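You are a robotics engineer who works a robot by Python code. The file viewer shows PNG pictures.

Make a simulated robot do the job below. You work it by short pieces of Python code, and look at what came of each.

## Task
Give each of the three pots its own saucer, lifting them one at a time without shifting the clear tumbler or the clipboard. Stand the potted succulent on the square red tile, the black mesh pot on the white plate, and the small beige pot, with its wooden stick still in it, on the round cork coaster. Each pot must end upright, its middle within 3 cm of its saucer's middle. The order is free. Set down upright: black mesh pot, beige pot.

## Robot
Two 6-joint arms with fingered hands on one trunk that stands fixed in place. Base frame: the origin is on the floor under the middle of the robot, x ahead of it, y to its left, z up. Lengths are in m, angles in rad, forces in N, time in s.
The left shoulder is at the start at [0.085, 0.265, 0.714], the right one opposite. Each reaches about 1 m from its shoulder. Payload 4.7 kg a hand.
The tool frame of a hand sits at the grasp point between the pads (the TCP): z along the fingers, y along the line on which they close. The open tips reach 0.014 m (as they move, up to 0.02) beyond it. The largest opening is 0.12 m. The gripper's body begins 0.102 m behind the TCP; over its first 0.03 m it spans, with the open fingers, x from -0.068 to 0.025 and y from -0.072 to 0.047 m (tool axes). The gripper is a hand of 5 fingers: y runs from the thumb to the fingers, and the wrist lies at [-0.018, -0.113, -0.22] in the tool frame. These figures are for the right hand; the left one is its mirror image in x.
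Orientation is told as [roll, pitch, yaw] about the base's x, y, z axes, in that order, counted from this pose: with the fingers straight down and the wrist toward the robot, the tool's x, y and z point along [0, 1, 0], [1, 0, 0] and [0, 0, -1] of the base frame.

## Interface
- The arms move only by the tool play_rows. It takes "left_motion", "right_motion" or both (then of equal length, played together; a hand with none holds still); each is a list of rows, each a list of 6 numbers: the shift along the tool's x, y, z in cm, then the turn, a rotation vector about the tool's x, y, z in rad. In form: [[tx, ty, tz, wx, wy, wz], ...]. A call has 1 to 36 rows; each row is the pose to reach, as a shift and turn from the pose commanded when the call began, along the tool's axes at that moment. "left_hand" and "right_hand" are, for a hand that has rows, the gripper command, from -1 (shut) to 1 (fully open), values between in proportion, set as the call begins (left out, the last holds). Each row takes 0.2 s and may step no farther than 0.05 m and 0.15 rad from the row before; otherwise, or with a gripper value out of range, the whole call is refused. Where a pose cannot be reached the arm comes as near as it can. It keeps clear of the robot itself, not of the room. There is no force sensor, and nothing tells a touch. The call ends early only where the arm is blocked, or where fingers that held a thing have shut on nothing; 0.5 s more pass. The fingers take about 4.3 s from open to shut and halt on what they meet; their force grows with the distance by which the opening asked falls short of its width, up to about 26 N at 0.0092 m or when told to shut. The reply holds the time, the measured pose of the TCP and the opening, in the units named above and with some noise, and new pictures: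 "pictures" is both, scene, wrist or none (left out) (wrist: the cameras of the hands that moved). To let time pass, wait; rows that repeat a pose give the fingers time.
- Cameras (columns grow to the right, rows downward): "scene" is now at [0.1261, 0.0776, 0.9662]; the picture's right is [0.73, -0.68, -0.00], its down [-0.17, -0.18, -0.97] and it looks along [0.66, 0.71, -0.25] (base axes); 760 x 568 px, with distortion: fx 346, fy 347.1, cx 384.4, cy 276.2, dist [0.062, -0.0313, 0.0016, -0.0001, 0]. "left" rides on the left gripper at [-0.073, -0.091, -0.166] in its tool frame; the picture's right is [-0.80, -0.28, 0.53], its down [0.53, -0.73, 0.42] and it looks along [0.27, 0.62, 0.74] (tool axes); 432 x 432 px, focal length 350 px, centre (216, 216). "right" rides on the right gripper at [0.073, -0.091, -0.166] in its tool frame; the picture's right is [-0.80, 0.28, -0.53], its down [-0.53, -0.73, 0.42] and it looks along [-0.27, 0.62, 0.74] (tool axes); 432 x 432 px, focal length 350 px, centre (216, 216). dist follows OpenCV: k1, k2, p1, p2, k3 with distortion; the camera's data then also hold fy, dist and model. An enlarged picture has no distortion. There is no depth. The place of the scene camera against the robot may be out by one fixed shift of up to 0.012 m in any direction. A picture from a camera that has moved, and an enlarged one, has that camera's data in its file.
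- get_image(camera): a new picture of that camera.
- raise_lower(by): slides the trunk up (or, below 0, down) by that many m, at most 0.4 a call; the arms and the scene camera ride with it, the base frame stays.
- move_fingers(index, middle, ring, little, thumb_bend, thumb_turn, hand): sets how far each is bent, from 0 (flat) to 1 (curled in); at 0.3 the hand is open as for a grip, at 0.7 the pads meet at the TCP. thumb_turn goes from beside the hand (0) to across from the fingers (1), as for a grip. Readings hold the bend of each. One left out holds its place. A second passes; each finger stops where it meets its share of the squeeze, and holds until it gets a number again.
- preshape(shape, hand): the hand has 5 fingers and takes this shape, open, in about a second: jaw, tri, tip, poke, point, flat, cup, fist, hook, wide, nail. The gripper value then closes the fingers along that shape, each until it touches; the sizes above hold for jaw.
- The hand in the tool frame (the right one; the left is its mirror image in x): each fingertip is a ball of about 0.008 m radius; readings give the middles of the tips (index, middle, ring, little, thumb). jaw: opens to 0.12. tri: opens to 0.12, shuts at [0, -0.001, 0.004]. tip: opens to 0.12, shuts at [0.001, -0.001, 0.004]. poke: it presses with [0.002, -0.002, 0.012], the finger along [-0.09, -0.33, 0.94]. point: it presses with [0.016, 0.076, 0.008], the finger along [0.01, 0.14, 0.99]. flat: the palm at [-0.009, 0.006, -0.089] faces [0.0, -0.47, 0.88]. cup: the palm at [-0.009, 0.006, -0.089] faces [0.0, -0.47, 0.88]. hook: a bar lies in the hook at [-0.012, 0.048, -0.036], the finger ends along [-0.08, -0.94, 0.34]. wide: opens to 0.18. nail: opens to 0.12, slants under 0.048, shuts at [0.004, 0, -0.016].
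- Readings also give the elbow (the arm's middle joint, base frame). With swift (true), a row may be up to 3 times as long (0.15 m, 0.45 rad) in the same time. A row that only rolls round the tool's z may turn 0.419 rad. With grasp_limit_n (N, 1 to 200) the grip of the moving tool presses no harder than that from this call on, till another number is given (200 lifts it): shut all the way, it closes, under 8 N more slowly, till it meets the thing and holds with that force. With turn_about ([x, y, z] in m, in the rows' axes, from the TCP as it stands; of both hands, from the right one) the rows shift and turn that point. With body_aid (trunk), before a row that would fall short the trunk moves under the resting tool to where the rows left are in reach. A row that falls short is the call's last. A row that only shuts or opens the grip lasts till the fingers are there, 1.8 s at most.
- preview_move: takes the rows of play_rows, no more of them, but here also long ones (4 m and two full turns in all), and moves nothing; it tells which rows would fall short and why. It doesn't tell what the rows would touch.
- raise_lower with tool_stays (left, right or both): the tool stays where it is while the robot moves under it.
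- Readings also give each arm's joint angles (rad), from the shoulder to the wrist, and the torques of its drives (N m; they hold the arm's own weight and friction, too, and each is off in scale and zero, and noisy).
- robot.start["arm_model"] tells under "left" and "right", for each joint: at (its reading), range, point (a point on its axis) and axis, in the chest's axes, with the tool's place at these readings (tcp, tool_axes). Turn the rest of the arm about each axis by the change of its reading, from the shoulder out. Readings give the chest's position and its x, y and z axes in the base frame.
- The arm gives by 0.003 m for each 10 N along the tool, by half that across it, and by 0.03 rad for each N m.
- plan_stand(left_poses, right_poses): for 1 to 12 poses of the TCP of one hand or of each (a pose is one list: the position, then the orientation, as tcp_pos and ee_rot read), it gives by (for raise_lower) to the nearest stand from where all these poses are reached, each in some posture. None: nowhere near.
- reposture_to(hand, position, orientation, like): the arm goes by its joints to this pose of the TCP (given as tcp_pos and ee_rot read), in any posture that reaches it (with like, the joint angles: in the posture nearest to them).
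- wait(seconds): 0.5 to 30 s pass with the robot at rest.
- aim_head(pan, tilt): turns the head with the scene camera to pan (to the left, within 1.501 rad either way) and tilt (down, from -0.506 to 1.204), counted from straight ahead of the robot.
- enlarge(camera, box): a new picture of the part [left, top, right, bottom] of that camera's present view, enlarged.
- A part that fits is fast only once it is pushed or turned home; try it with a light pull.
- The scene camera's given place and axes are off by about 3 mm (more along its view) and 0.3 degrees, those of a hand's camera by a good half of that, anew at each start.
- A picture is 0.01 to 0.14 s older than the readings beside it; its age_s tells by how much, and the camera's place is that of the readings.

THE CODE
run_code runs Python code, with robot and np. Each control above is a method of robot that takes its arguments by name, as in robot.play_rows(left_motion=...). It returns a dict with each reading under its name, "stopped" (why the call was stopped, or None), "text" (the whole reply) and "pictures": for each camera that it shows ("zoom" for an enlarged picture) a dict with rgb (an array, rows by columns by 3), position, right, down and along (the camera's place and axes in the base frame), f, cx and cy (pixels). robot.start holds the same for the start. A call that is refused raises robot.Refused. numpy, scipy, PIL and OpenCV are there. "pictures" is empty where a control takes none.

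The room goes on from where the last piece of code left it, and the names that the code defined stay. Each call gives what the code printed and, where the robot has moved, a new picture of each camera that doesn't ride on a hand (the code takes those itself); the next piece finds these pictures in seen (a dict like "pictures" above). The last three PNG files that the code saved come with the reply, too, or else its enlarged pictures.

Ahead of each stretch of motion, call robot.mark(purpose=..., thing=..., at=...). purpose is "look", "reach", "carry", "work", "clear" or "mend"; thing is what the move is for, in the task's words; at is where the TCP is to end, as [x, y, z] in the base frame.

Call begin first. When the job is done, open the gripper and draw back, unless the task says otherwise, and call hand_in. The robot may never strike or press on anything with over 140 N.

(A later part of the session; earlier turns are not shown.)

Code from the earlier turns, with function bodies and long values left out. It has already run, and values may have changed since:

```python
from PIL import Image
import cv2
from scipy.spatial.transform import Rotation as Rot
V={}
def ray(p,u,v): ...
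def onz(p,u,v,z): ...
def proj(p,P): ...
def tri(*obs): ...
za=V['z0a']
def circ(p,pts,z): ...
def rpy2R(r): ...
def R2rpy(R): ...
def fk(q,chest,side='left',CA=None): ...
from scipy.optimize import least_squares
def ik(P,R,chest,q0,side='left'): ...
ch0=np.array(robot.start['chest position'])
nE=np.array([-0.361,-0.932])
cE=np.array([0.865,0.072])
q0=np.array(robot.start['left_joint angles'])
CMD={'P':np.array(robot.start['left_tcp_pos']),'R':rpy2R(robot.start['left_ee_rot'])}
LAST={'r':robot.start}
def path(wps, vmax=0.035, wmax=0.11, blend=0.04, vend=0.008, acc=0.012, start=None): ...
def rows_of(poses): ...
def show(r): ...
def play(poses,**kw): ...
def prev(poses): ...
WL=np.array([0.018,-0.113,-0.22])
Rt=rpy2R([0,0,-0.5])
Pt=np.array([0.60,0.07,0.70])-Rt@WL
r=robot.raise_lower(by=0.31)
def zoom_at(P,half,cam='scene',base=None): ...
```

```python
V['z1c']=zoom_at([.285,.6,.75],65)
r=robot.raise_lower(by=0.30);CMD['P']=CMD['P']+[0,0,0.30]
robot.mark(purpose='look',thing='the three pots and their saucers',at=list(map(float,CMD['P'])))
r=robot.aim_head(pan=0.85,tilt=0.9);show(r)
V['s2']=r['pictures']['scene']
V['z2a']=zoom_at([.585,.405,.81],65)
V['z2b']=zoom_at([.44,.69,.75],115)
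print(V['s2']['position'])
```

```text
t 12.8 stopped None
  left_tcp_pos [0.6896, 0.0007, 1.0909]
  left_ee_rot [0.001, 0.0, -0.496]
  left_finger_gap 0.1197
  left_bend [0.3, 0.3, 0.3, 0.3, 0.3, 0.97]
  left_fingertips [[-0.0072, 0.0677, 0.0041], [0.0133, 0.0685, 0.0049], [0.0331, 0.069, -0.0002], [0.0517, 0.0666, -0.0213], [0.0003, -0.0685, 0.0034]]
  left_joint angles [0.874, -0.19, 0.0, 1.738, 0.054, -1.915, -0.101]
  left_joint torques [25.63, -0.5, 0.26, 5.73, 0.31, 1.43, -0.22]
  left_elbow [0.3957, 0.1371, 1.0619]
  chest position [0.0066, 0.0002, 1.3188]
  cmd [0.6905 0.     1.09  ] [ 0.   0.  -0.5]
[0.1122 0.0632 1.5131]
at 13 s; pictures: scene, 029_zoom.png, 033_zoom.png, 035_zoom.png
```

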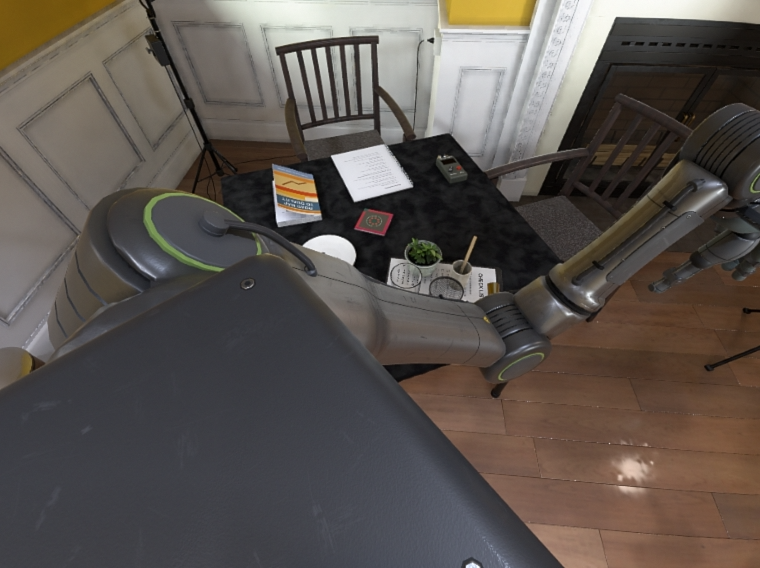

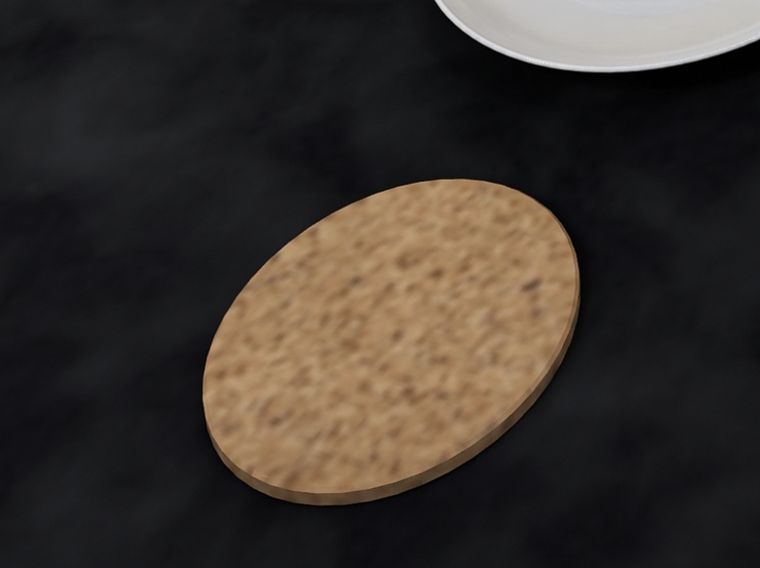

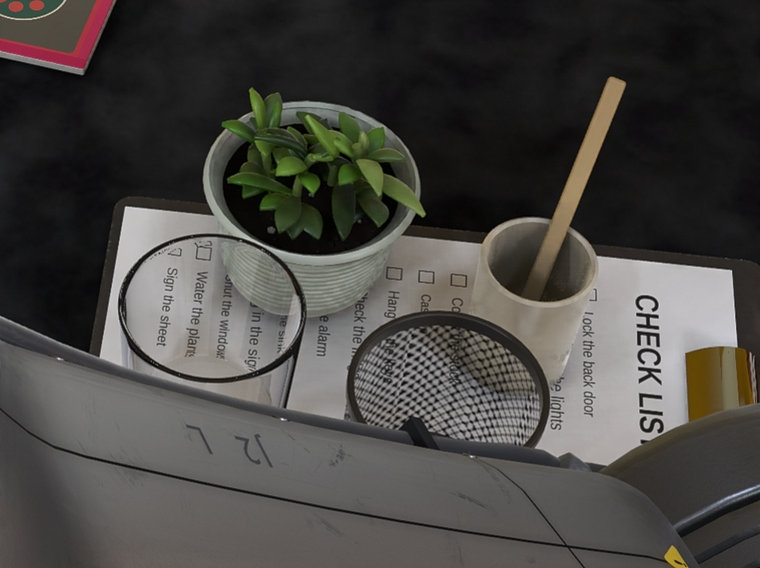

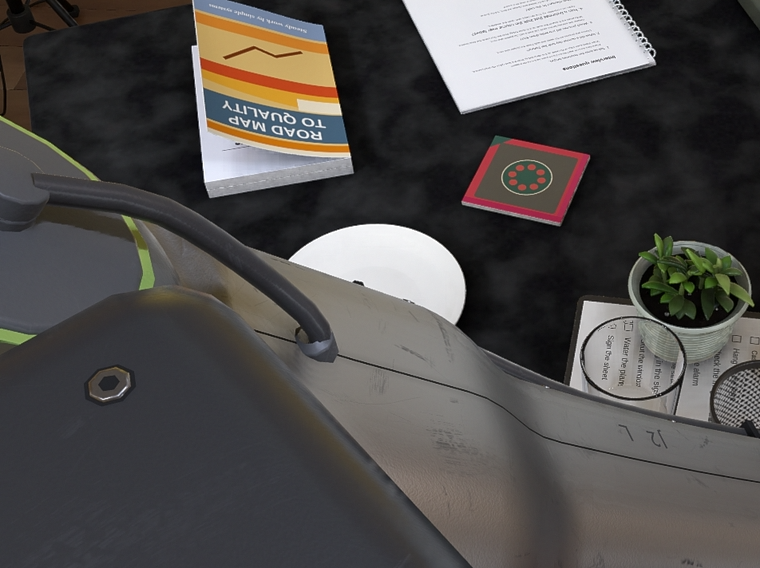

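```python
def fitc(obs,x0):
    def f(x):
        out=[]
        for p,pts in obs:
            th=np.linspace(0,2*np.pi,1500)
            C=proj(p,np.c_[x[0]+x[3]*np.cos(th),x[1]+x[3]*np.sin(th),np.full_like(th,x[2])])
            for u,v in pts:
                out.append(cv2.pointPolygonTest(C.astype(np.float32),(float(u),float(v)),True))
        return out
    s=least_squares(f,x0,diff_step=1e-4,x_scale=0.01)
    return s.x,np.round(np.abs(s.fun).max(),1)
z1,z2=V['z1a'],V['z2a']
O={}
O['mesh']=fitc([(za,[(378,216),(420,195),(500,190),(580,200),(627,228)]),(z1,[(360,340),(385,295),(450,278),(520,295),(575,345),(593,395)]),(z2,[(347,385),(375,331),(440,311),(510,339),(549,400)])],[.548,.337,.847,.042])
O['tumb']=fitc([(za,[(107,202),(150,182),(210,178),(280,184),(320,204),(210,228)]),(z1,[(99,280),(130,230),(195,213),(270,237),(305,295),(280,340),(215,361),(135,337)]),(z2,[(119,305),(150,253),(210,234),(280,259),(306,310),(275,366),(215,383),(150,364)])],[.51,.437,.84,.041])
O['succ']=fitc([(za,[(194,206)]),(z1,[(184,175),(205,134),(275,110),(390,152),(408,195),(375,240),(320,255)]),(z2,[(203,180),(222,133),(310,101),(385,126),(422,185),(390,243),(320,265)])],[.62,.475,.825,.05])
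O['beige']=fitc([(za,[(495,222),(540,210)]),(z1,[(479,238),(495,212),(530,205),(580,220),(608,260),(595,283),(560,291),(505,272)]),(z2,[(481,252),(497,225),(535,217),(580,232),(599,268),(580,297),(545,306),(500,288)])],[.65,.366,.83,.03])
O['plate']=fitc([(V['z0b'],[(210,295),(260,259),(330,243),(400,240),(470,249),(506,274),(450,310),(330,330),(250,322)]),(V['z1b'],[(223,320),(250,262),(320,219),(400,206),(470,228),(498,280),(460,345),(400,380),(330,392),(260,375)]),(V['z2b'],[(290,258),(330,232),(380,223),(440,243),(466,290)])],[.445,.73,.76,.09])
O['coast']=fitc([(V['z0b'],[(61,436),(100,401),(160,380),(220,373),(275,380),(299,400),(260,440),(200,459),(130,466),(80,458)]),(V['z1c'],[(203,390),(240,295),(330,214),(450,179),(540,205),(578,275),(530,390),(430,468),(330,494),(240,468)])],[.285,.6,.75,.05])
for k,v in O.items(): print(k,v)
print('stick top',tri((za,602,55),(z1,586,43),(z2,618,78)))
print('tile c',tri((V['z0d'],377,270),(V['z1b'],584,158),(V['z2b'],526,177)))
print('tile corners',tri((V['z0d'],206,295),(V['z1b'],501,185),(V['z2b'],462,201)),tri((V['z0d'],463,316),(V['z1b'],626,206),(V['z2b'],561,222)),tri((V['z0d'],304,233),(V['z1b'],547,117),(V['z2b'],496,136)))
print('tile bottom corner',tri((V['z0d'],463,327),(V['z1b'],625,211),(V['z2b'],560,225)))
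print('paper corner',tri((za,113,319),(z1,104,244),(z2,125,206)))
print('box1',tri((za,169,340),(z1,158,285),(z2,175,252)))
print('leaf',tri((za,296,104),(z1,285,92),(z2,304,115)),tri((za,431,184),(z1,416,197),(z2,425,215)),tri((za,237,125),(z1,226,81),(z2,252,88)))
```

```text
mesh (array([0.5388, 0.3318, 0.8503, 0.0408]), np.float64(5.3))
tumb (array([0.5007, 0.4288, 0.8455, 0.0394]), np.float64(4.9))
succ (array([0.5962, 0.4633, 0.8248, 0.0495]), np.float64(2.0))
beige (array([0.6383, 0.364 , 0.8246, 0.0257]), np.float64(2.7))
plate (array([0.4212, 0.6738, 0.7693, 0.0851]), np.float64(3.3))
coast (array([0.2828, 0.5836, 0.7528, 0.0501]), np.float64(2.3))
stick top (array([0.6945, 0.3821, 0.8864]), [array([-1.5, -0.8]), array([1.7, 2.6]), array([-0.1, -1.7])])
tile c (array([0.6267, 0.7048, 0.7572]), [array([-0.8, -1. ]), array([0. , 1.5]), array([ 0.3, -0.8])])
tile corners (array([0.5598, 0.72  , 0.757 ]), [array([-0.4, -1. ]), array([0.9, 1.3]), array([-0.6, -0.7])]) (array([0.6123, 0.6386, 0.7556]), [array([ 0.2, -0.9]), array([0.4, 1.3]), array([-0.4, -0.7])]) (array([0.6417, 0.7699, 0.7577]), [array([-0.7, -1.3]), array([1.1, 1.8]), array([-0.7, -1. ])])
tile bottom corner (array([0.6119, 0.639 , 0.7515]), [array([-1.4, -0.8]), array([0.6, 1.1]), array([ 0. , -0.6])])
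paper corner (array([0.5637, 0.5523, 0.7557]), [array([-1.6, -0.6]), array([1.6, 1.9]), array([-0. , -1.3])])
box1 (array([0.5634, 0.5149, 0.7548]), [array([-2.8, -1.1]), array([1.9, 3.7]), array([ 0.9, -2.2])])
leaf (array([0.5929, 0.4678, 0.8666]), [array([-2.5, -1. ]), array([0. , 2.9]), array([ 2.5, -1.7])]) (array([0.6099, 0.4081, 0.8382]), [array([-1.6, -0.7]), array([1.5, 2.3]), array([ 0.1, -1.4])]) (array([0.5972, 0.5053, 0.852 ]), [array([-1.9, -0.8]), array([2.1, 2.5]), array([-0.2, -1.7])])
at 13 s; pictures: none, as the robot has not moved
```

```python
ch=np.array(LAST['r']['chest position']);q=np.array(LAST['r']['left_joint angles'])
D=np.radians
for nm,P,yaw in [('meshup',[.539,.332,.96],-30),('mesh',[.539,.332,.83],-30),('plateup',[.421,.674,.95],20),('plate',[.421,.674,.83],20),('plateup',[.421,.674,.95],45),('plate',[.421,.674,.83],45),('succup',[.596,.463,.95],70),('succ',[.596,.463,.805],70),('tileup',[.627,.705,.93],70),('tile',[.627,.705,.805],70),('tile',[.627,.705,.805],55),('beigeup',[.638,.364,.93],85),('beige',[.638,.364,.805],85),('beige',[.638,.364,.805],100),('coastup',[.283,.584,.92],100),('coast',[.283,.584,.805],100),('coastup',[.283,.584,.92],125),('coast',[.283,.584,.805],125)]:
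    q,e=ik(np.array(P),rpy2R([0,0,D(yaw)]),ch,q);p,T,pts=fk(q,ch)
    print('  ',nm,yaw,q.round(2),round(e,4),'elbow',pts[3].round(3))
def Y(deg): return rpy2R([0,0,D(deg)])
Rm=Y(-30);Pm=np.array([.540,.332,0.91])-Rm[:,0]*0.004
ps=path([(Pm+[0.01,-0.03,0.04],Rm),(Pm,Rm)],vmax=0.045);print(len(ps));prev(ps)
```

```text
meshup -30 [ 0.24  0.64  0.    2.17  0.85 -1.59 -0.01] 0.0 elbow [0.204 0.516 0.995]
   mesh -30 [ 0.09  0.46  0.    1.96  0.69 -1.38 -0.29] 0.0 elbow [0.145 0.453 0.94 ]
   plateup 20 [-0.56  1.6   0.    1.95  0.77 -0.6   1.07] 0.0 elbow [0.029 0.692 1.337]
   plate 20 [-0.36  1.13  0.    1.78  0.71 -0.76  0.64] 0.0 elbow [-0.005  0.651  1.145]
   plateup 45 [-0.39  1.45  0.    2.04  0.64 -1.09  1.42] 0.0 elbow [0.028 0.69  1.272]
   plate 45 [-0.29  1.04  0.    1.87  0.42 -1.11  1.13] 0.0 elbow [0.007 0.634 1.108]
   succup 70 [ 0.38  0.43  0.    1.91 -0.21 -2.01  1.1 ] 0.023 elbow [0.269 0.433 0.974]
   succ 70 [ 0.27  0.31  0.    1.68 -0.3  -1.73  1.17] 0.0 elbow [0.226 0.39  0.937]
   tileup 70 [ 0.4   0.86  0.    1.41  0.25 -1.59  1.13] 0.0 elbow [0.252 0.578 1.082]
   tile 70 [ 0.37  0.72  0.    1.18  0.11 -1.32  1.13] 0.0 elbow [0.251 0.536 1.035]
   tile 55 [ 0.31  0.76  0.    1.22  0.24 -1.17  0.9 ] 0.0 elbow [0.228 0.552 1.037]
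   beigeup 85 [ 0.51  0.11  0.    1.69 -0.64 -2.01  1.23] 0.0354 elbow [0.318 0.291 0.964]
   beige 85 [ 0.45  0.09  0.    1.47 -0.56 -1.86  1.4 ] 0.0 elbow [0.294 0.29  0.949]
   beige 100 [ 0.52  0.1   0.    1.36 -0.54 -1.98  1.64] 0.0 elbow [0.32  0.288 0.965]
   coastup 100 [-0.37  1.14  0.    2.39  0.55 -2.01  2.24] 0.0159 elbow [-0.008  0.651  1.148]
   coast 100 [-0.34  0.7   0.    2.16  0.06 -1.95  1.86] 0.0 elbow [-0.034  0.539  1.006]
   coastup 125 [-0.34  1.25  0.    2.29  0.9  -2.01  2.7 ] 0.0411 elbow [0.013 0.67  1.188]
   coast 125 [-0.31  0.79  0.    2.06  0.32 -2.01  2.3 ] 0.0357 elbow [-0.016  0.566  1.025]
13
every row is in reach
left fingertips at the last pose, as now bent (base frame): [[0.592, 0.289, 0.907], [0.602, 0.306, 0.906], [0.613, 0.323, 0.911], [0.62, 0.339, 0.933], [0.477, 0.363, 0.908]]
at 13 s; pictures: scene
```

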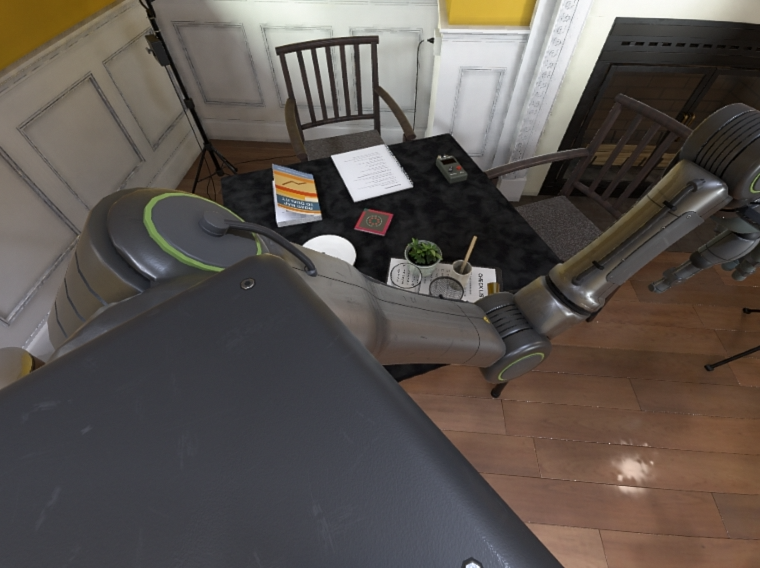

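```python
robot.mark(purpose='reach',thing='black mesh pot',at=[0.538,0.329,0.83])
r=play(ps,left_hand=0.8,pictures='wrist')
V['l1']=r['pictures']['left']
def overlay(p,name,scale=2,extra=None,keys=None):
    im=cv2.resize(p['rgb'],None,fx=scale,fy=scale,interpolation=cv2.INTER_CUBIC).copy()
    th=np.linspace(0,2*np.pi,48)
    for k,(x,_) in O.items():
        if keys and k not in keys: continue
        P=np.c_[x[0]+x[3]*np.cos(th),x[1]+x[3]*np.sin(th),np.full_like(th,x[2])]
        if ((P-p['position'])@p['along']).min()<0.03: continue
        for u,v in proj(p,P): cv2.circle(im,(int(round(u*scale)),int(round(v*scale))),1,(255,0,255),-1)
    if extra is not None:
        for u,v in proj(p,np.array(extra)): cv2.circle(im,(int(u*scale),int(v*scale)),3,(0,255,255),-1)
    Image.fromarray(im).save(name)
def tips(r): return np.array(r['left_tcp_pos'])+np.array(r['left_fingertips'])@rpy2R(r['left_ee_rot']).T
overlay(V['l1'],'a.png',2,tips(r))
V['z3a']=zoom_at([.57,.38,.85],80)
overlay(V['z3a'],'b.png',1,tips(r))
```

```text
t 15.8 stopped None
  left_tcp_pos [0.5388, 0.3295, 0.9113]
  left_ee_rot [-0.006, -0.004, -0.523]
  left_finger_gap 0.1076
  left_bend [0.34, 0.34, 0.34, 0.35, 0.34, 0.98]
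  left_fingertips [[-0.007, 0.0613, 0.0051], [0.013, 0.0617, 0.004], [0.0331, 0.0632, -0.0002], [0.0508, 0.0613, -0.02], [-0.0002, -0.0629, 0.0042]]
  left_joint angles [0.171, 0.557, 0.0, 2.119, 0.771, -1.534, -0.103]
  left_joint torques [13.88, 11.87, 0.35, 5.63, 0.23, 1.52, -0.26]
  left_elbow [0.1746, 0.4874, 0.9653]
  chest position [0.0054, 0.0034, 1.3172]
  cmd [0.538  0.3285 0.91  ] [ 0.      0.     -0.5236]
at 16 s; pictures: scene, a.png, b.png
```

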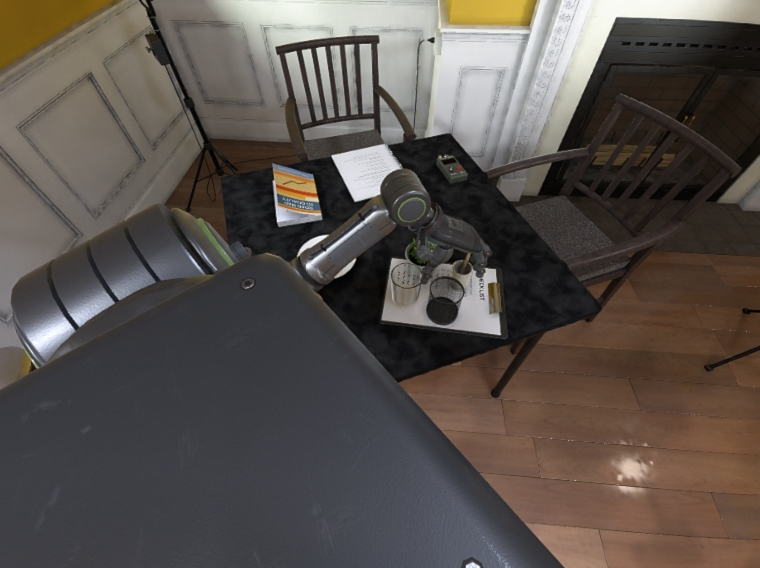

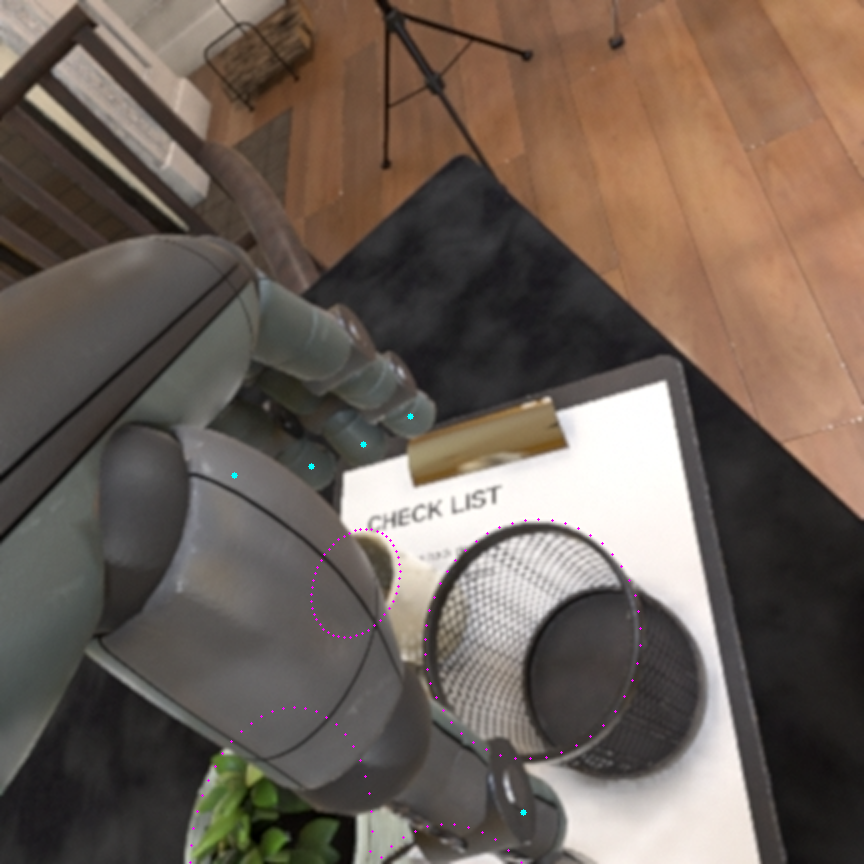

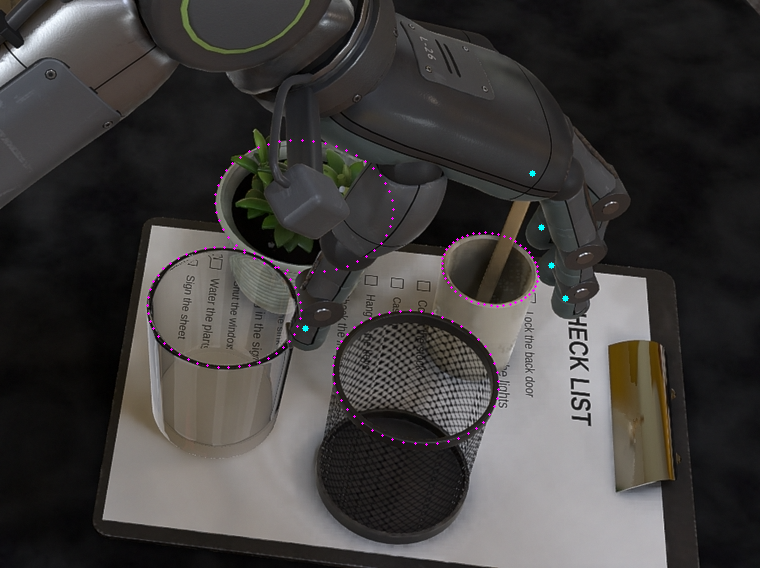

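```python
zl=robot.enlarge(camera='left',box=[195,240,365,410])['pictures']['zoom'];V['zl1']=zl
overlay(zl,'a.png',2 if zl['rgb'].shape[0]<500 else 1.5)
print(zl['rgb'].shape)
print('paper corner',tri((V['l1'],666/2,380/2),(V['z0c'],498,419)))
for k in ('tumb','beige','succ','mesh'):
    x=O[k][0];print(k,np.linalg.norm(tips(r)[:,:2]-x[:2],axis=1)-x[3])
```

```text
(432, 432, 3)
paper corner (array([0.599 , 0.1912, 0.7524]), [array([0. , 0.5]), array([ 1.6, -0.5])])
tumb [0.1224 0.1147 0.1103 0.1053 0.0306]
beige [0.0613 0.0413 0.0212 0.004  0.1285]
succ [0.1212 0.1039 0.0879 0.0726 0.1024]
mesh [0.0224 0.0231 0.0307 0.0385 0.021 ]
at 16 s; pictures: a.png
```

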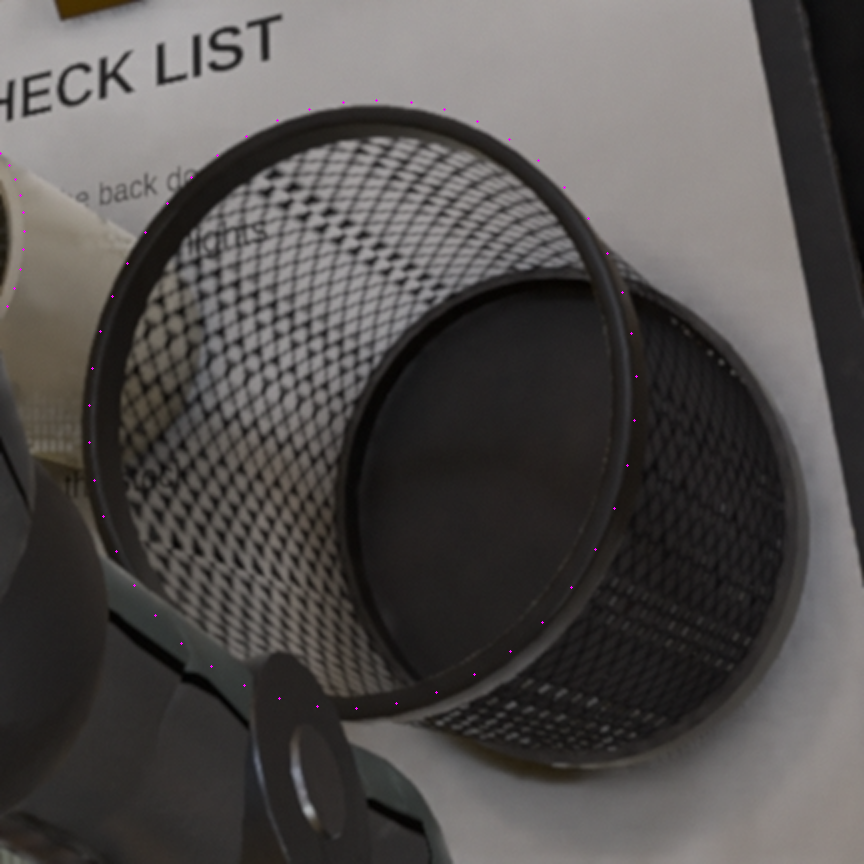

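```python
Pg=np.array([.5385,.3325,0.828])-Rm[:,0]*0.004
r=play(path([(Pg,Rm)],vmax=0.02,acc=0.008))
r=play([(Pg,Rm)],left_hand=0.13,grasp_limit_n=14,pictures='wrist')
V['l2']=r['pictures']['left'];overlay(V['l2'],'a.png',2,tips(r))
V['z4a']=zoom_at([.57,.38,.83],80);overlay(V['z4a'],'b.png',1,tips(r))
print(r['text'])
```

```text
t 17.7 stopped None
  left_tcp_pos [0.5342, 0.3295, 0.83]
  left_ee_rot [-0.005, -0.006, -0.521]
  left_finger_gap 0.1082
  left_bend [0.34, 0.34, 0.34, 0.35, 0.34, 0.98]
  left_fingertips [[-0.007, 0.0613, 0.0051], [0.0131, 0.0626, 0.0047], [0.0331, 0.0632, -0.0002], [0.0508, 0.0613, -0.02], [-0.0002, -0.0629, 0.0042]]
  left_joint angles [0.08, 0.45, 0.0, 1.981, 0.688, -1.388, -0.278]
  left_joint torques [11.75, 9.72, 0.29, 6.62, 0.31, 0.91, -0.28]
  left_elbow [0.1357, 0.4519, 0.9398]
  chest position [0.0053, 0.0031, 1.3172]
  cmd [0.5365 0.329  0.828 ] [ 0.      0.     -0.5236]
t 19.8 stopped None
  left_tcp_pos [0.5349, 0.33, 0.8285]
  left_ee_rot [-0.005, -0.004, -0.521]
  left_finger_gap 0.0729
  left_bend [0.4, 0.44, 0.45, 0.46, 0.51, 1.0]
  left_fingertips [[-0.0069, 0.0516, 0.0051], [0.0125, 0.0478, 0.0054], [0.0328, 0.0455, 0.0008], [0.0486, 0.0438, -0.013], [-0.0002, -0.0381, 0.0022]]
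  left_joint angles [0.08, 0.449, 0.0, 1.979, 0.686, -1.388, -0.279]
  left_joint torques [13.46, 9.36, 0.27, 7.45, 0.5, 1.29, -0.19]
  left_elbow [0.1357, 0.4519, 0.9398]
  chest position [0.0054, 0.0032, 1.3172]
  cmd [0.5365 0.329  0.828 ] [ 0.      0.     -0.5236]
time: 19.8
left_tcp_pos: [0.5349, 0.33, 0.8285]
left_ee_rot: [-0.005, -0.004, -0.521]
left_finger_gap: 0.0729
left_shape: jaw
left_bend: [0.4, 0.44, 0.45, 0.46, 0.51, 1.0]
left_fingertips: [[-0.0069, 0.0516, 0.0051], [0.0125, 0.0478, 0.0054], [0.0328, 0.0455, 0.0008], [0.0486, 0.0438, -0.013], [-0.0002, -0.0381, 0.0022]]
left_joint angles: [0.08, 0.449, 0.0, 1.979, 0.686, -1.388, -0.279]
left_joint torques: [13.46, 9.36, 0.27, 7.45, 0.5, 1.29, -0.19]
left_elbow: [0.1357, 0.4519, 0.9398]
right_tcp_pos: [0.7028, 0.1016, 1.5439]
right_ee_rot: [-0.001, 0.001, 0.002]
right_finger_gap: 0.1196
right_shape: jaw
right_bend: [0.3, 0.3, 0.3, 0.3, 0.3, 0.97]
right_fingertips: [[0.0066, 0.0677, 0.0041], [-0.0125, 0.0678, 0.0056], [-0.0331, 0.0695, -0.0005], [-0.0512, 0.0674, -0.0216], [0.0002, -0.0693, 0.003]]
right_joint angles: [2.039, 0.009, 0.0, 0.719, 0.188, -2.021, 0.559]
right_joint torques: [27.43, 13.8, 0.25, 3.58, -0.54, 0.99, 0.14]
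right_elbow: [0.4396, -0.0792, 1.515]
left joints allow a turn about the tool's z of: [1.396, -2.094]
trunk travel left (down, up): [-0.795, 0.145]
chest position: [0.0054, 0.0032, 1.3172]
chest axes: [[1.0, 0.0, -0.004], [0.0, 1.0, -0.002], [0.004, 0.002, 1.0]]
head pan, tilt: [0.852, 0.899]
at 20 s; pictures: scene, a.png, b.png
```

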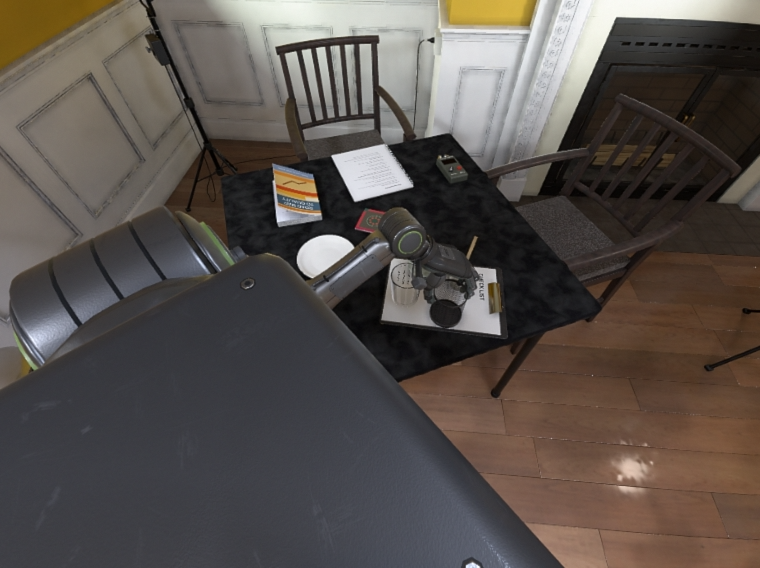

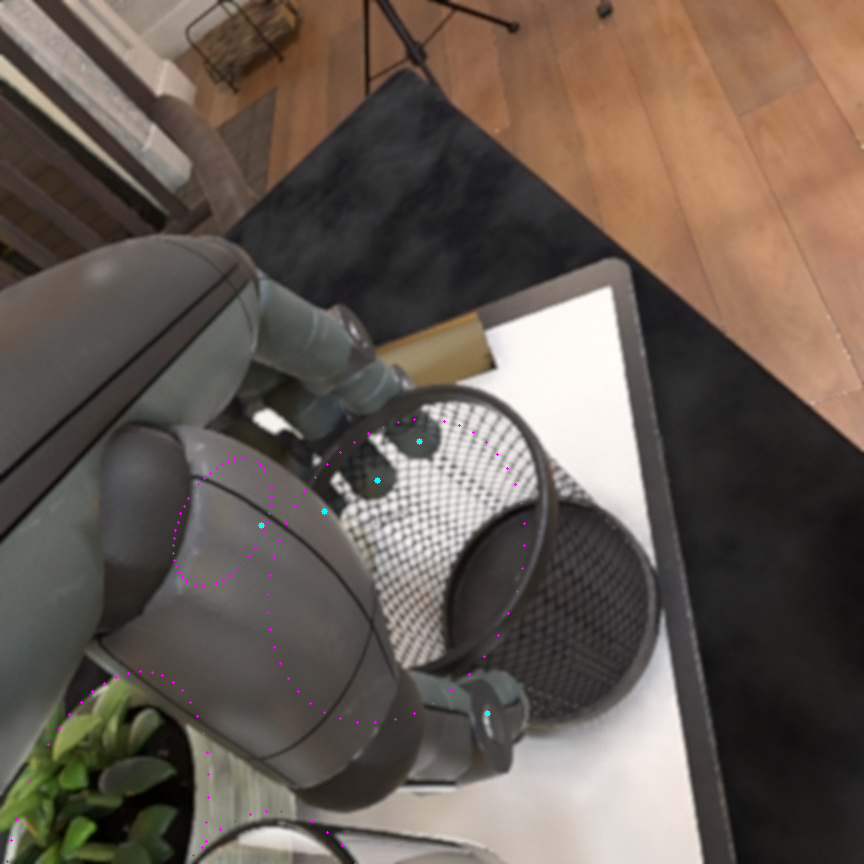

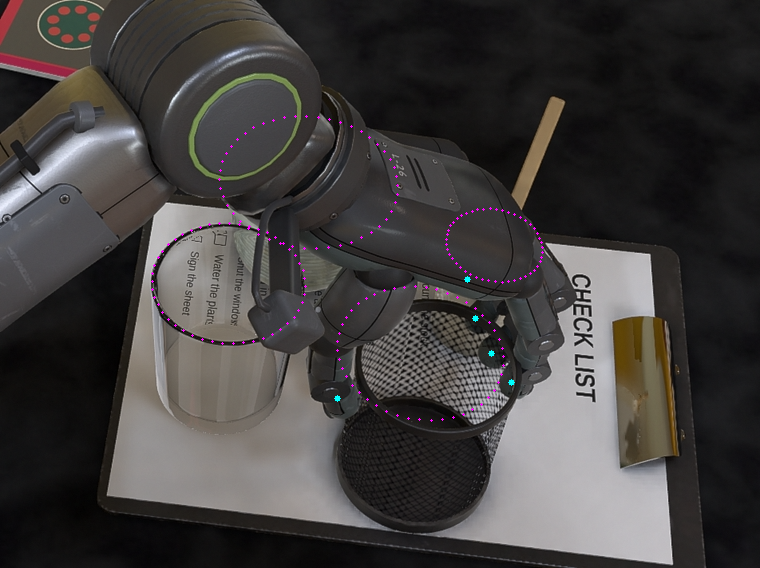

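```python
zl=robot.enlarge(camera='left',box=[140,175,340,375])['pictures']['zoom'];V['zl2']=zl
overlay(zl,'a.png',2,tips(r),keys=['none'])
V['z4b']=zoom_at([.54,.32,.80],45);overlay(V['z4b'],'b.png',1,tips(r),keys=['none'])
```

```text
at 20 s; pictures: a.png, b.png
```

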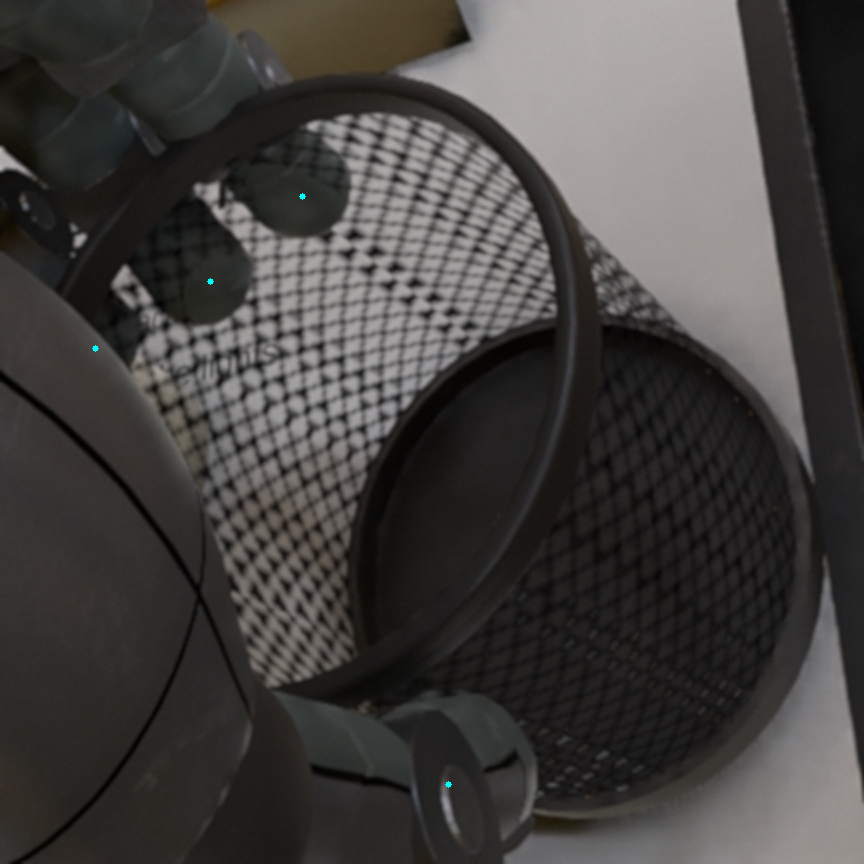

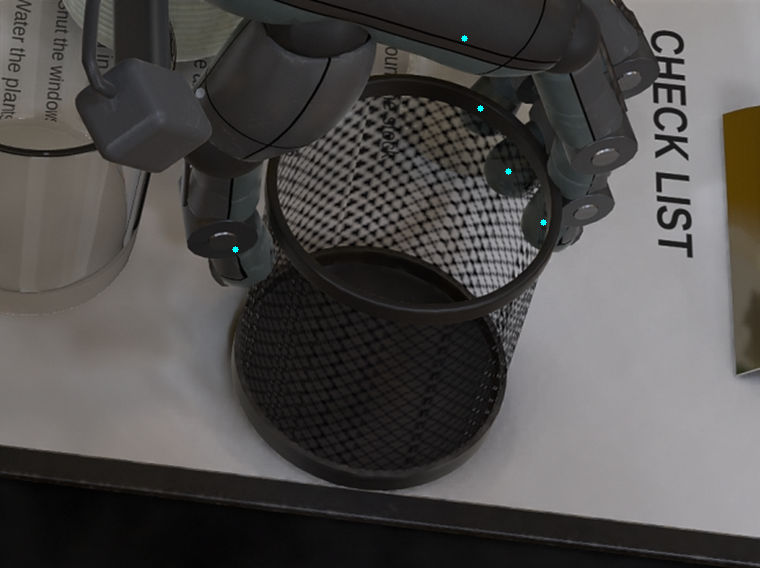

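```python
def fitcyl(obs,x0):
    # x: bottom centre xyz, tilt rx, ry ; obs: (pic, height, radius, pts)
    th=np.linspace(0,2*np.pi,720,endpoint=False)
    def f(x):
        Rr=Rot.from_rotvec([x[3],x[4],0]).as_matrix();out=[]
        for p,h,rad,pts in obs:
            c=x[:3]+Rr[:,2]*h
            for u,v in pts:
                o,d=ray(p,u,v);X=o+d*((c-o)@Rr[:,2])/(d@Rr[:,2])
                out.append(1000*(np.linalg.norm(X-c)-rad))
        return out
    s=least_squares(f,x0,x_scale=[.01,.01,.01,.1,.1]);return s.x,np.round(s.fun,1)
h2=lambda L:[(u/2,v/2) for u,v in L]
x,res=fitcyl([(zl,.095,.041,h2([(62,285),(150,162),(250,100),(350,73),(450,93),(530,152)])),(zl,.089,.041,h2([(597,400),(545,545),(460,640)])),(zl,.001,.041,h2([(823,560),(790,685),(700,778),(590,814)])),(zl,.008,.041,h2([(349,570),(375,460),(450,365),(540,322)])),
 (V['z4b'],.095,.041,[(400,74),(480,92),(540,140)]),(V['z4b'],.089,.041,[(330,293),(425,324),(510,303)]),(V['z4b'],.001,.041,[(245,405),(300,465),(380,488),(460,464)])],[.54,.32,.753,0,0])
print(x,res)
Rr=Rot.from_rotvec([x[3],x[4],0]).as_matrix()
Pn=np.array(r['left_tcp_pos']);Rn=rpy2R(r['left_ee_rot'])
print('bottom in tool',Rn.T@(x[:3]-Pn),'at grasp height',Rn.T@(x[:3]+Rr[:,2]*.072-Pn),'axis',Rn.T@Rr[:,2])
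x1,res=fitcyl([(V['zl1'],.095,.041,h2([(83,420),(130,248),(250,140),(370,104),(480,126),(560,190)])),(V['zl1'],.089,.041,h2([(645,440),(580,595),(440,703)])),(V['zl1'],.001,.041,h2([(808,520),(775,650),(680,742),(570,766)])),(V['zl1'],.008,.041,h2([(335,500),(365,385),(450,300),(560,267)])),
 (V['z3a'],.095,.041,[(410,311),(365,326),(470,335)]),(V['z3a'],.001,.041,[(325,503),(352,531),(395,543),(440,528)])],[.54,.32,.753,0,0]);print('before',x1,res)
```

```text
[0.5396 0.3207 0.7556 0.004  0.0042] [-0.   0.7 -0.2  0.  -0.2  0.3  0.4  0.7  0.2  0.3  0.3 -0.1 -0.  -0.3 -0.2 -0.2 -0.6 -0.8 -0.3 -0.1 -1.  -0.3 -0.2 -1.3 -0.7 -0.3 -0.5]
bottom in tool [-0.0054  0.0084  0.0729] at grasp height [-0.0059  0.0091  0.0009] axis [-0.0064  0.0097 -0.9999]
before [0.5399 0.3339 0.7524 0.0204 0.0057] [ 1.   1.2 -0.4 -0.1 -0.1 -0.5  0.  -0.1  0.7  1.   0.4  0.2  0.3 -0.4 -0.  -0.3  0.6  0.1 -2.4 -1.2 -1.5 -0.3 -0.3 -1.4]
at 20 s; pictures: none, as the robot has not moved
```

```python
V['z4p']=zoom_at([.421,.674,.76],45)
def enh(p,box,sc):
    a=p['rgb'][box[1]:box[3],box[0]:box[2]].astype(np.float32);a=cv2.GaussianBlur(a,(0,0),1.0)
    m=np.median(a[a.mean(2)>130],axis=0)
    return cv2.resize(np.clip((a-m)*7+128,0,255).astype(np.uint8),None,fx=sc,fy=sc,interpolation=cv2.INTER_CUBIC)
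Image.fromarray(np.vstack([enh(V['z0b'],[200,230,520,350],3),enh(V['z1b'],[200,200,520,400],3)])).save('c.png')
Image.fromarray(enh(V['z4p'],[0,0,760,568],1)).save('b.png')
robot.mark(purpose='carry',thing='black mesh pot to the white plate',at=[0.421,0.674,0.83])
r=play(path([(Pg+[0,0,0.04],Rm)],vmax=0.015,acc=0.006),pictures='wrist')
zl=robot.enlarge(camera='left',box=[140,175,340,375])['pictures']['zoom'];V['zl3']=zl
overlay(zl,'a.png',2,tips(r),keys=['none'])
```

```text
t 21.8 stopped None
  left_tcp_pos [0.5356, 0.3299, 0.8692]
  left_ee_rot [-0.005, -0.004, -0.521]
  left_finger_gap 0.0737
  left_bend [0.4, 0.44, 0.45, 0.46, 0.51, 1.0]
  left_fingertips [[-0.007, 0.0517, 0.0065], [0.0125, 0.0478, 0.0054], [0.0328, 0.0455, 0.0008], [0.0486, 0.0438, -0.013], [-0.0007, -0.0379, 0.0029]]
  left_joint angles [0.119, 0.499, 0.0, 2.054, 0.721, -1.461, -0.194]
  left_joint torques [14.29, 10.36, 0.33, 7.24, 0.43, 1.45, -0.16]
  left_elbow [0.156, 0.4697, 0.951]
  chest position [0.0055, 0.0033, 1.3172]
  cmd [0.5365 0.329  0.868 ] [ 0.      0.     -0.5236]
at 22 s; pictures: scene, c.png, b.png, a.png
```

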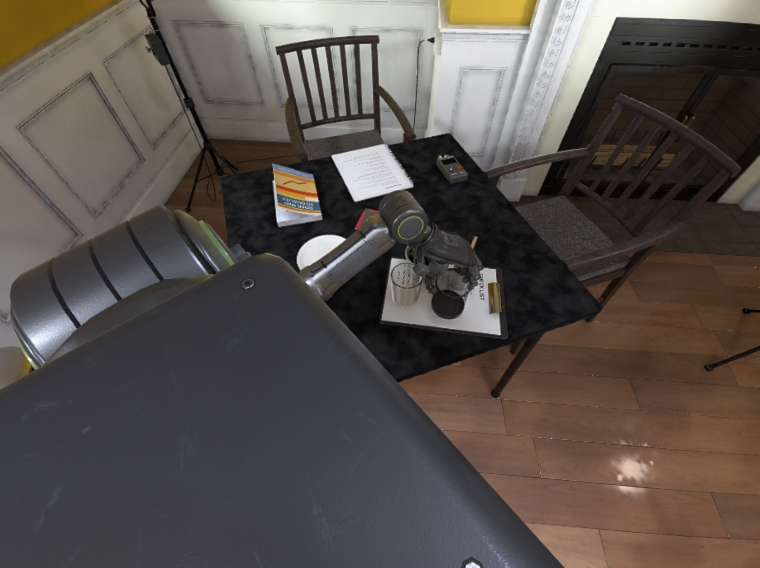

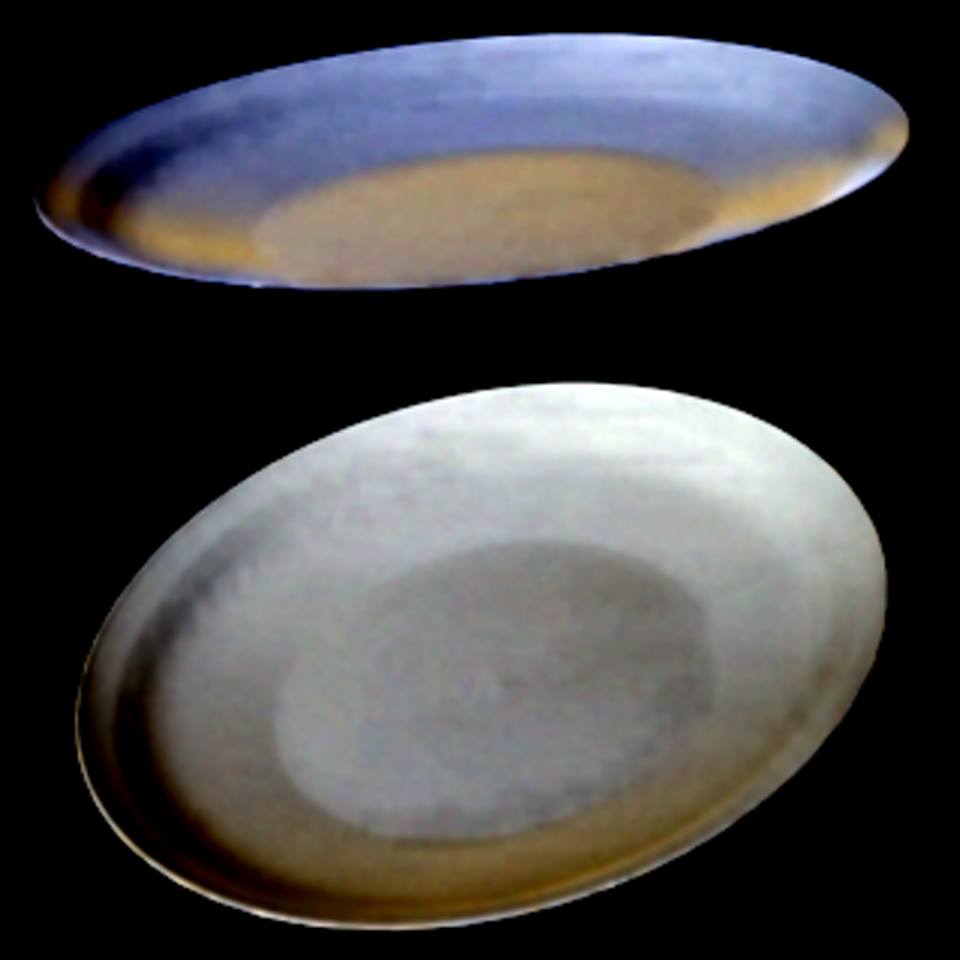

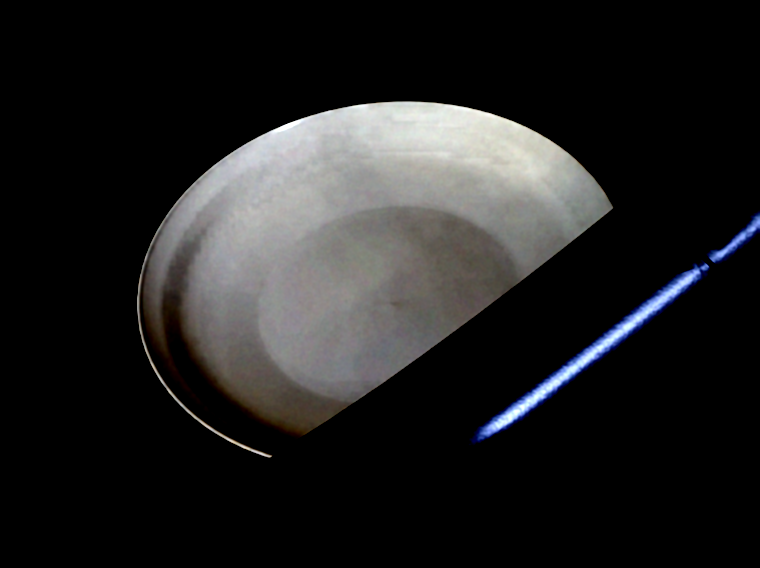

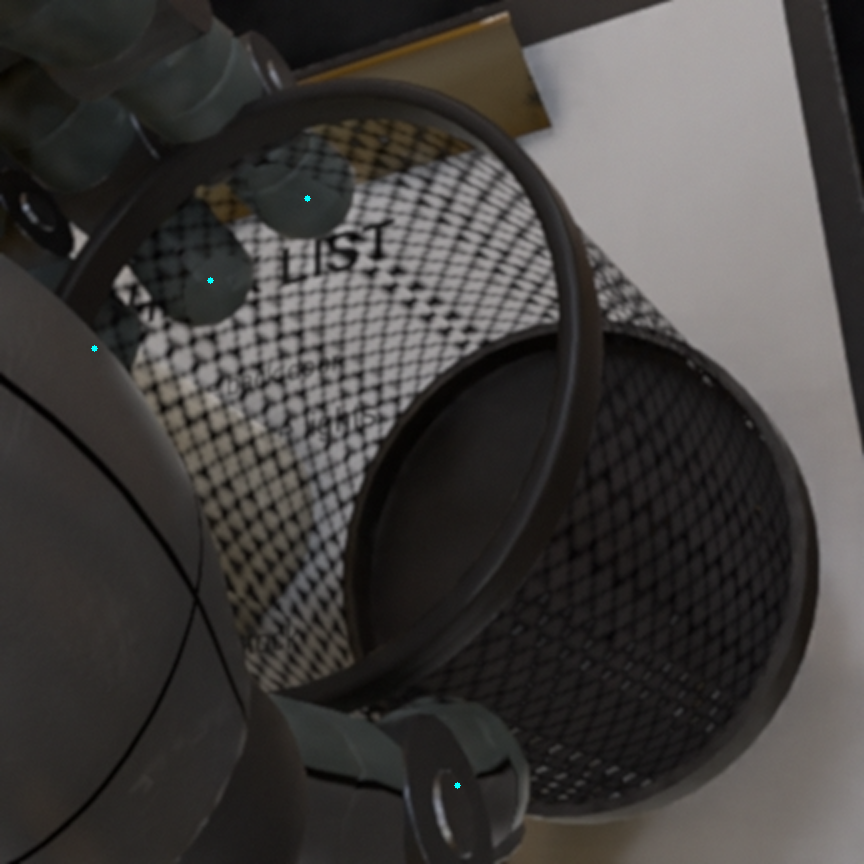

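```python
a=[(200+u/3,230+v/3) for u,v in [(250,240),(300,190),(420,157),(540,148),(660,162),(720,200)]]
b=[(200+u/3,200+(v-360)/3) for u,v in [(276,735),(380,590),(530,539),(650,570),(715,660),(560,822),(440,843),(330,815)]]
c=[(258,315),(300,245),(400,206),(480,228),(516,268),(320,398)]
O['platefloor']=fitc([(V['z0b'],a),(V['z1b'],b),(V['z4p'],c)],[.421,.674,.755,.047]);print(O['platefloor'])
off=np.array([-0.005,0.008,0.0])
Rp=Y(35);Pp=np.array([.4215,.674,0.865])-Rp@off
ps=path([(Pg+[-0.005,0,0.135],Rm),(np.array([.44,.50,.963]),Y(5)),(Pp+[0,0,0.06],Rp),(Pp,Rp)],vmax=0.03,acc=0.007,blend=0.035)
print(len(ps));
for P,R in ps[:8]: print(P, np.linalg.norm((P+R@off)[:2]-O['tumb'][0][:2])-.08)
t=robot.preview_move(left_motion=rows_of(ps))['text'];print(t)
if t.startswith('every row'):
    r=play(ps,pictures='wrist');V['l3']=r['pictures']['left'];overlay(V['l3'],'a.png',2,tips(r))
    V['z5']=zoom_at([.43,.66,.80],70);overlay(V['z5'],'b.png',1,tips(r))
```

```text
(array([0.4196, 0.6702, 0.7569, 0.0452]), np.float64(3.8))
21
[0.5361 0.329  0.8754] 0.03524371444277957
[0.5354 0.329  0.8897] 0.0349857629339724
[0.5342 0.329  0.9109] 0.03461137949610438
[0.5322 0.3302 0.9374] 0.03285712896646831
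[0.526  0.3401 0.956 ] 0.02144052012303868
[0.5149 0.3601 0.963 ] -0.0010614579991044398
[0.5008 0.3864 0.963 ] -0.02991886691097085
[0.4868 0.4126 0.963 ] -0.05603009088704569
every row is in reach
left fingertips at the last pose, as now bent (base frame): [[0.458, 0.698, 0.86], [0.443, 0.712, 0.861], [0.43, 0.727, 0.866], [0.419, 0.739, 0.879], [0.38, 0.652, 0.863]]
t 26.6 stopped None
  left_tcp_pos [0.4111, 0.6745, 0.8661]
  left_ee_rot [-0.003, 0.001, 0.613]
  left_finger_gap 0.0722
  left_bend [0.4, 0.44, 0.45, 0.46, 0.51, 1.0]
  left_fingertips [[-0.007, 0.0523, 0.0053], [0.0125, 0.0478, 0.0054], [0.0328, 0.0455, 0.0008], [0.0496, 0.0456, -0.0133], [-0.0007, -0.0379, 0.0029]]
  left_joint angles [-0.391, 1.213, 0.0, 1.937, 0.545, -0.958, 1.096]
  left_joint torques [5.27, 22.0, 0.29, 2.24, -1.02, 0.71, -0.18]
  left_elbow [-0.0104, 0.6645, 1.1793]
  chest position [0.0045, 0.0039, 1.3184]
  cmd [0.4121 0.6735 0.865 ] [0.     0.     0.6109]
at 27 s; pictures: scene, a.png, b.png
```

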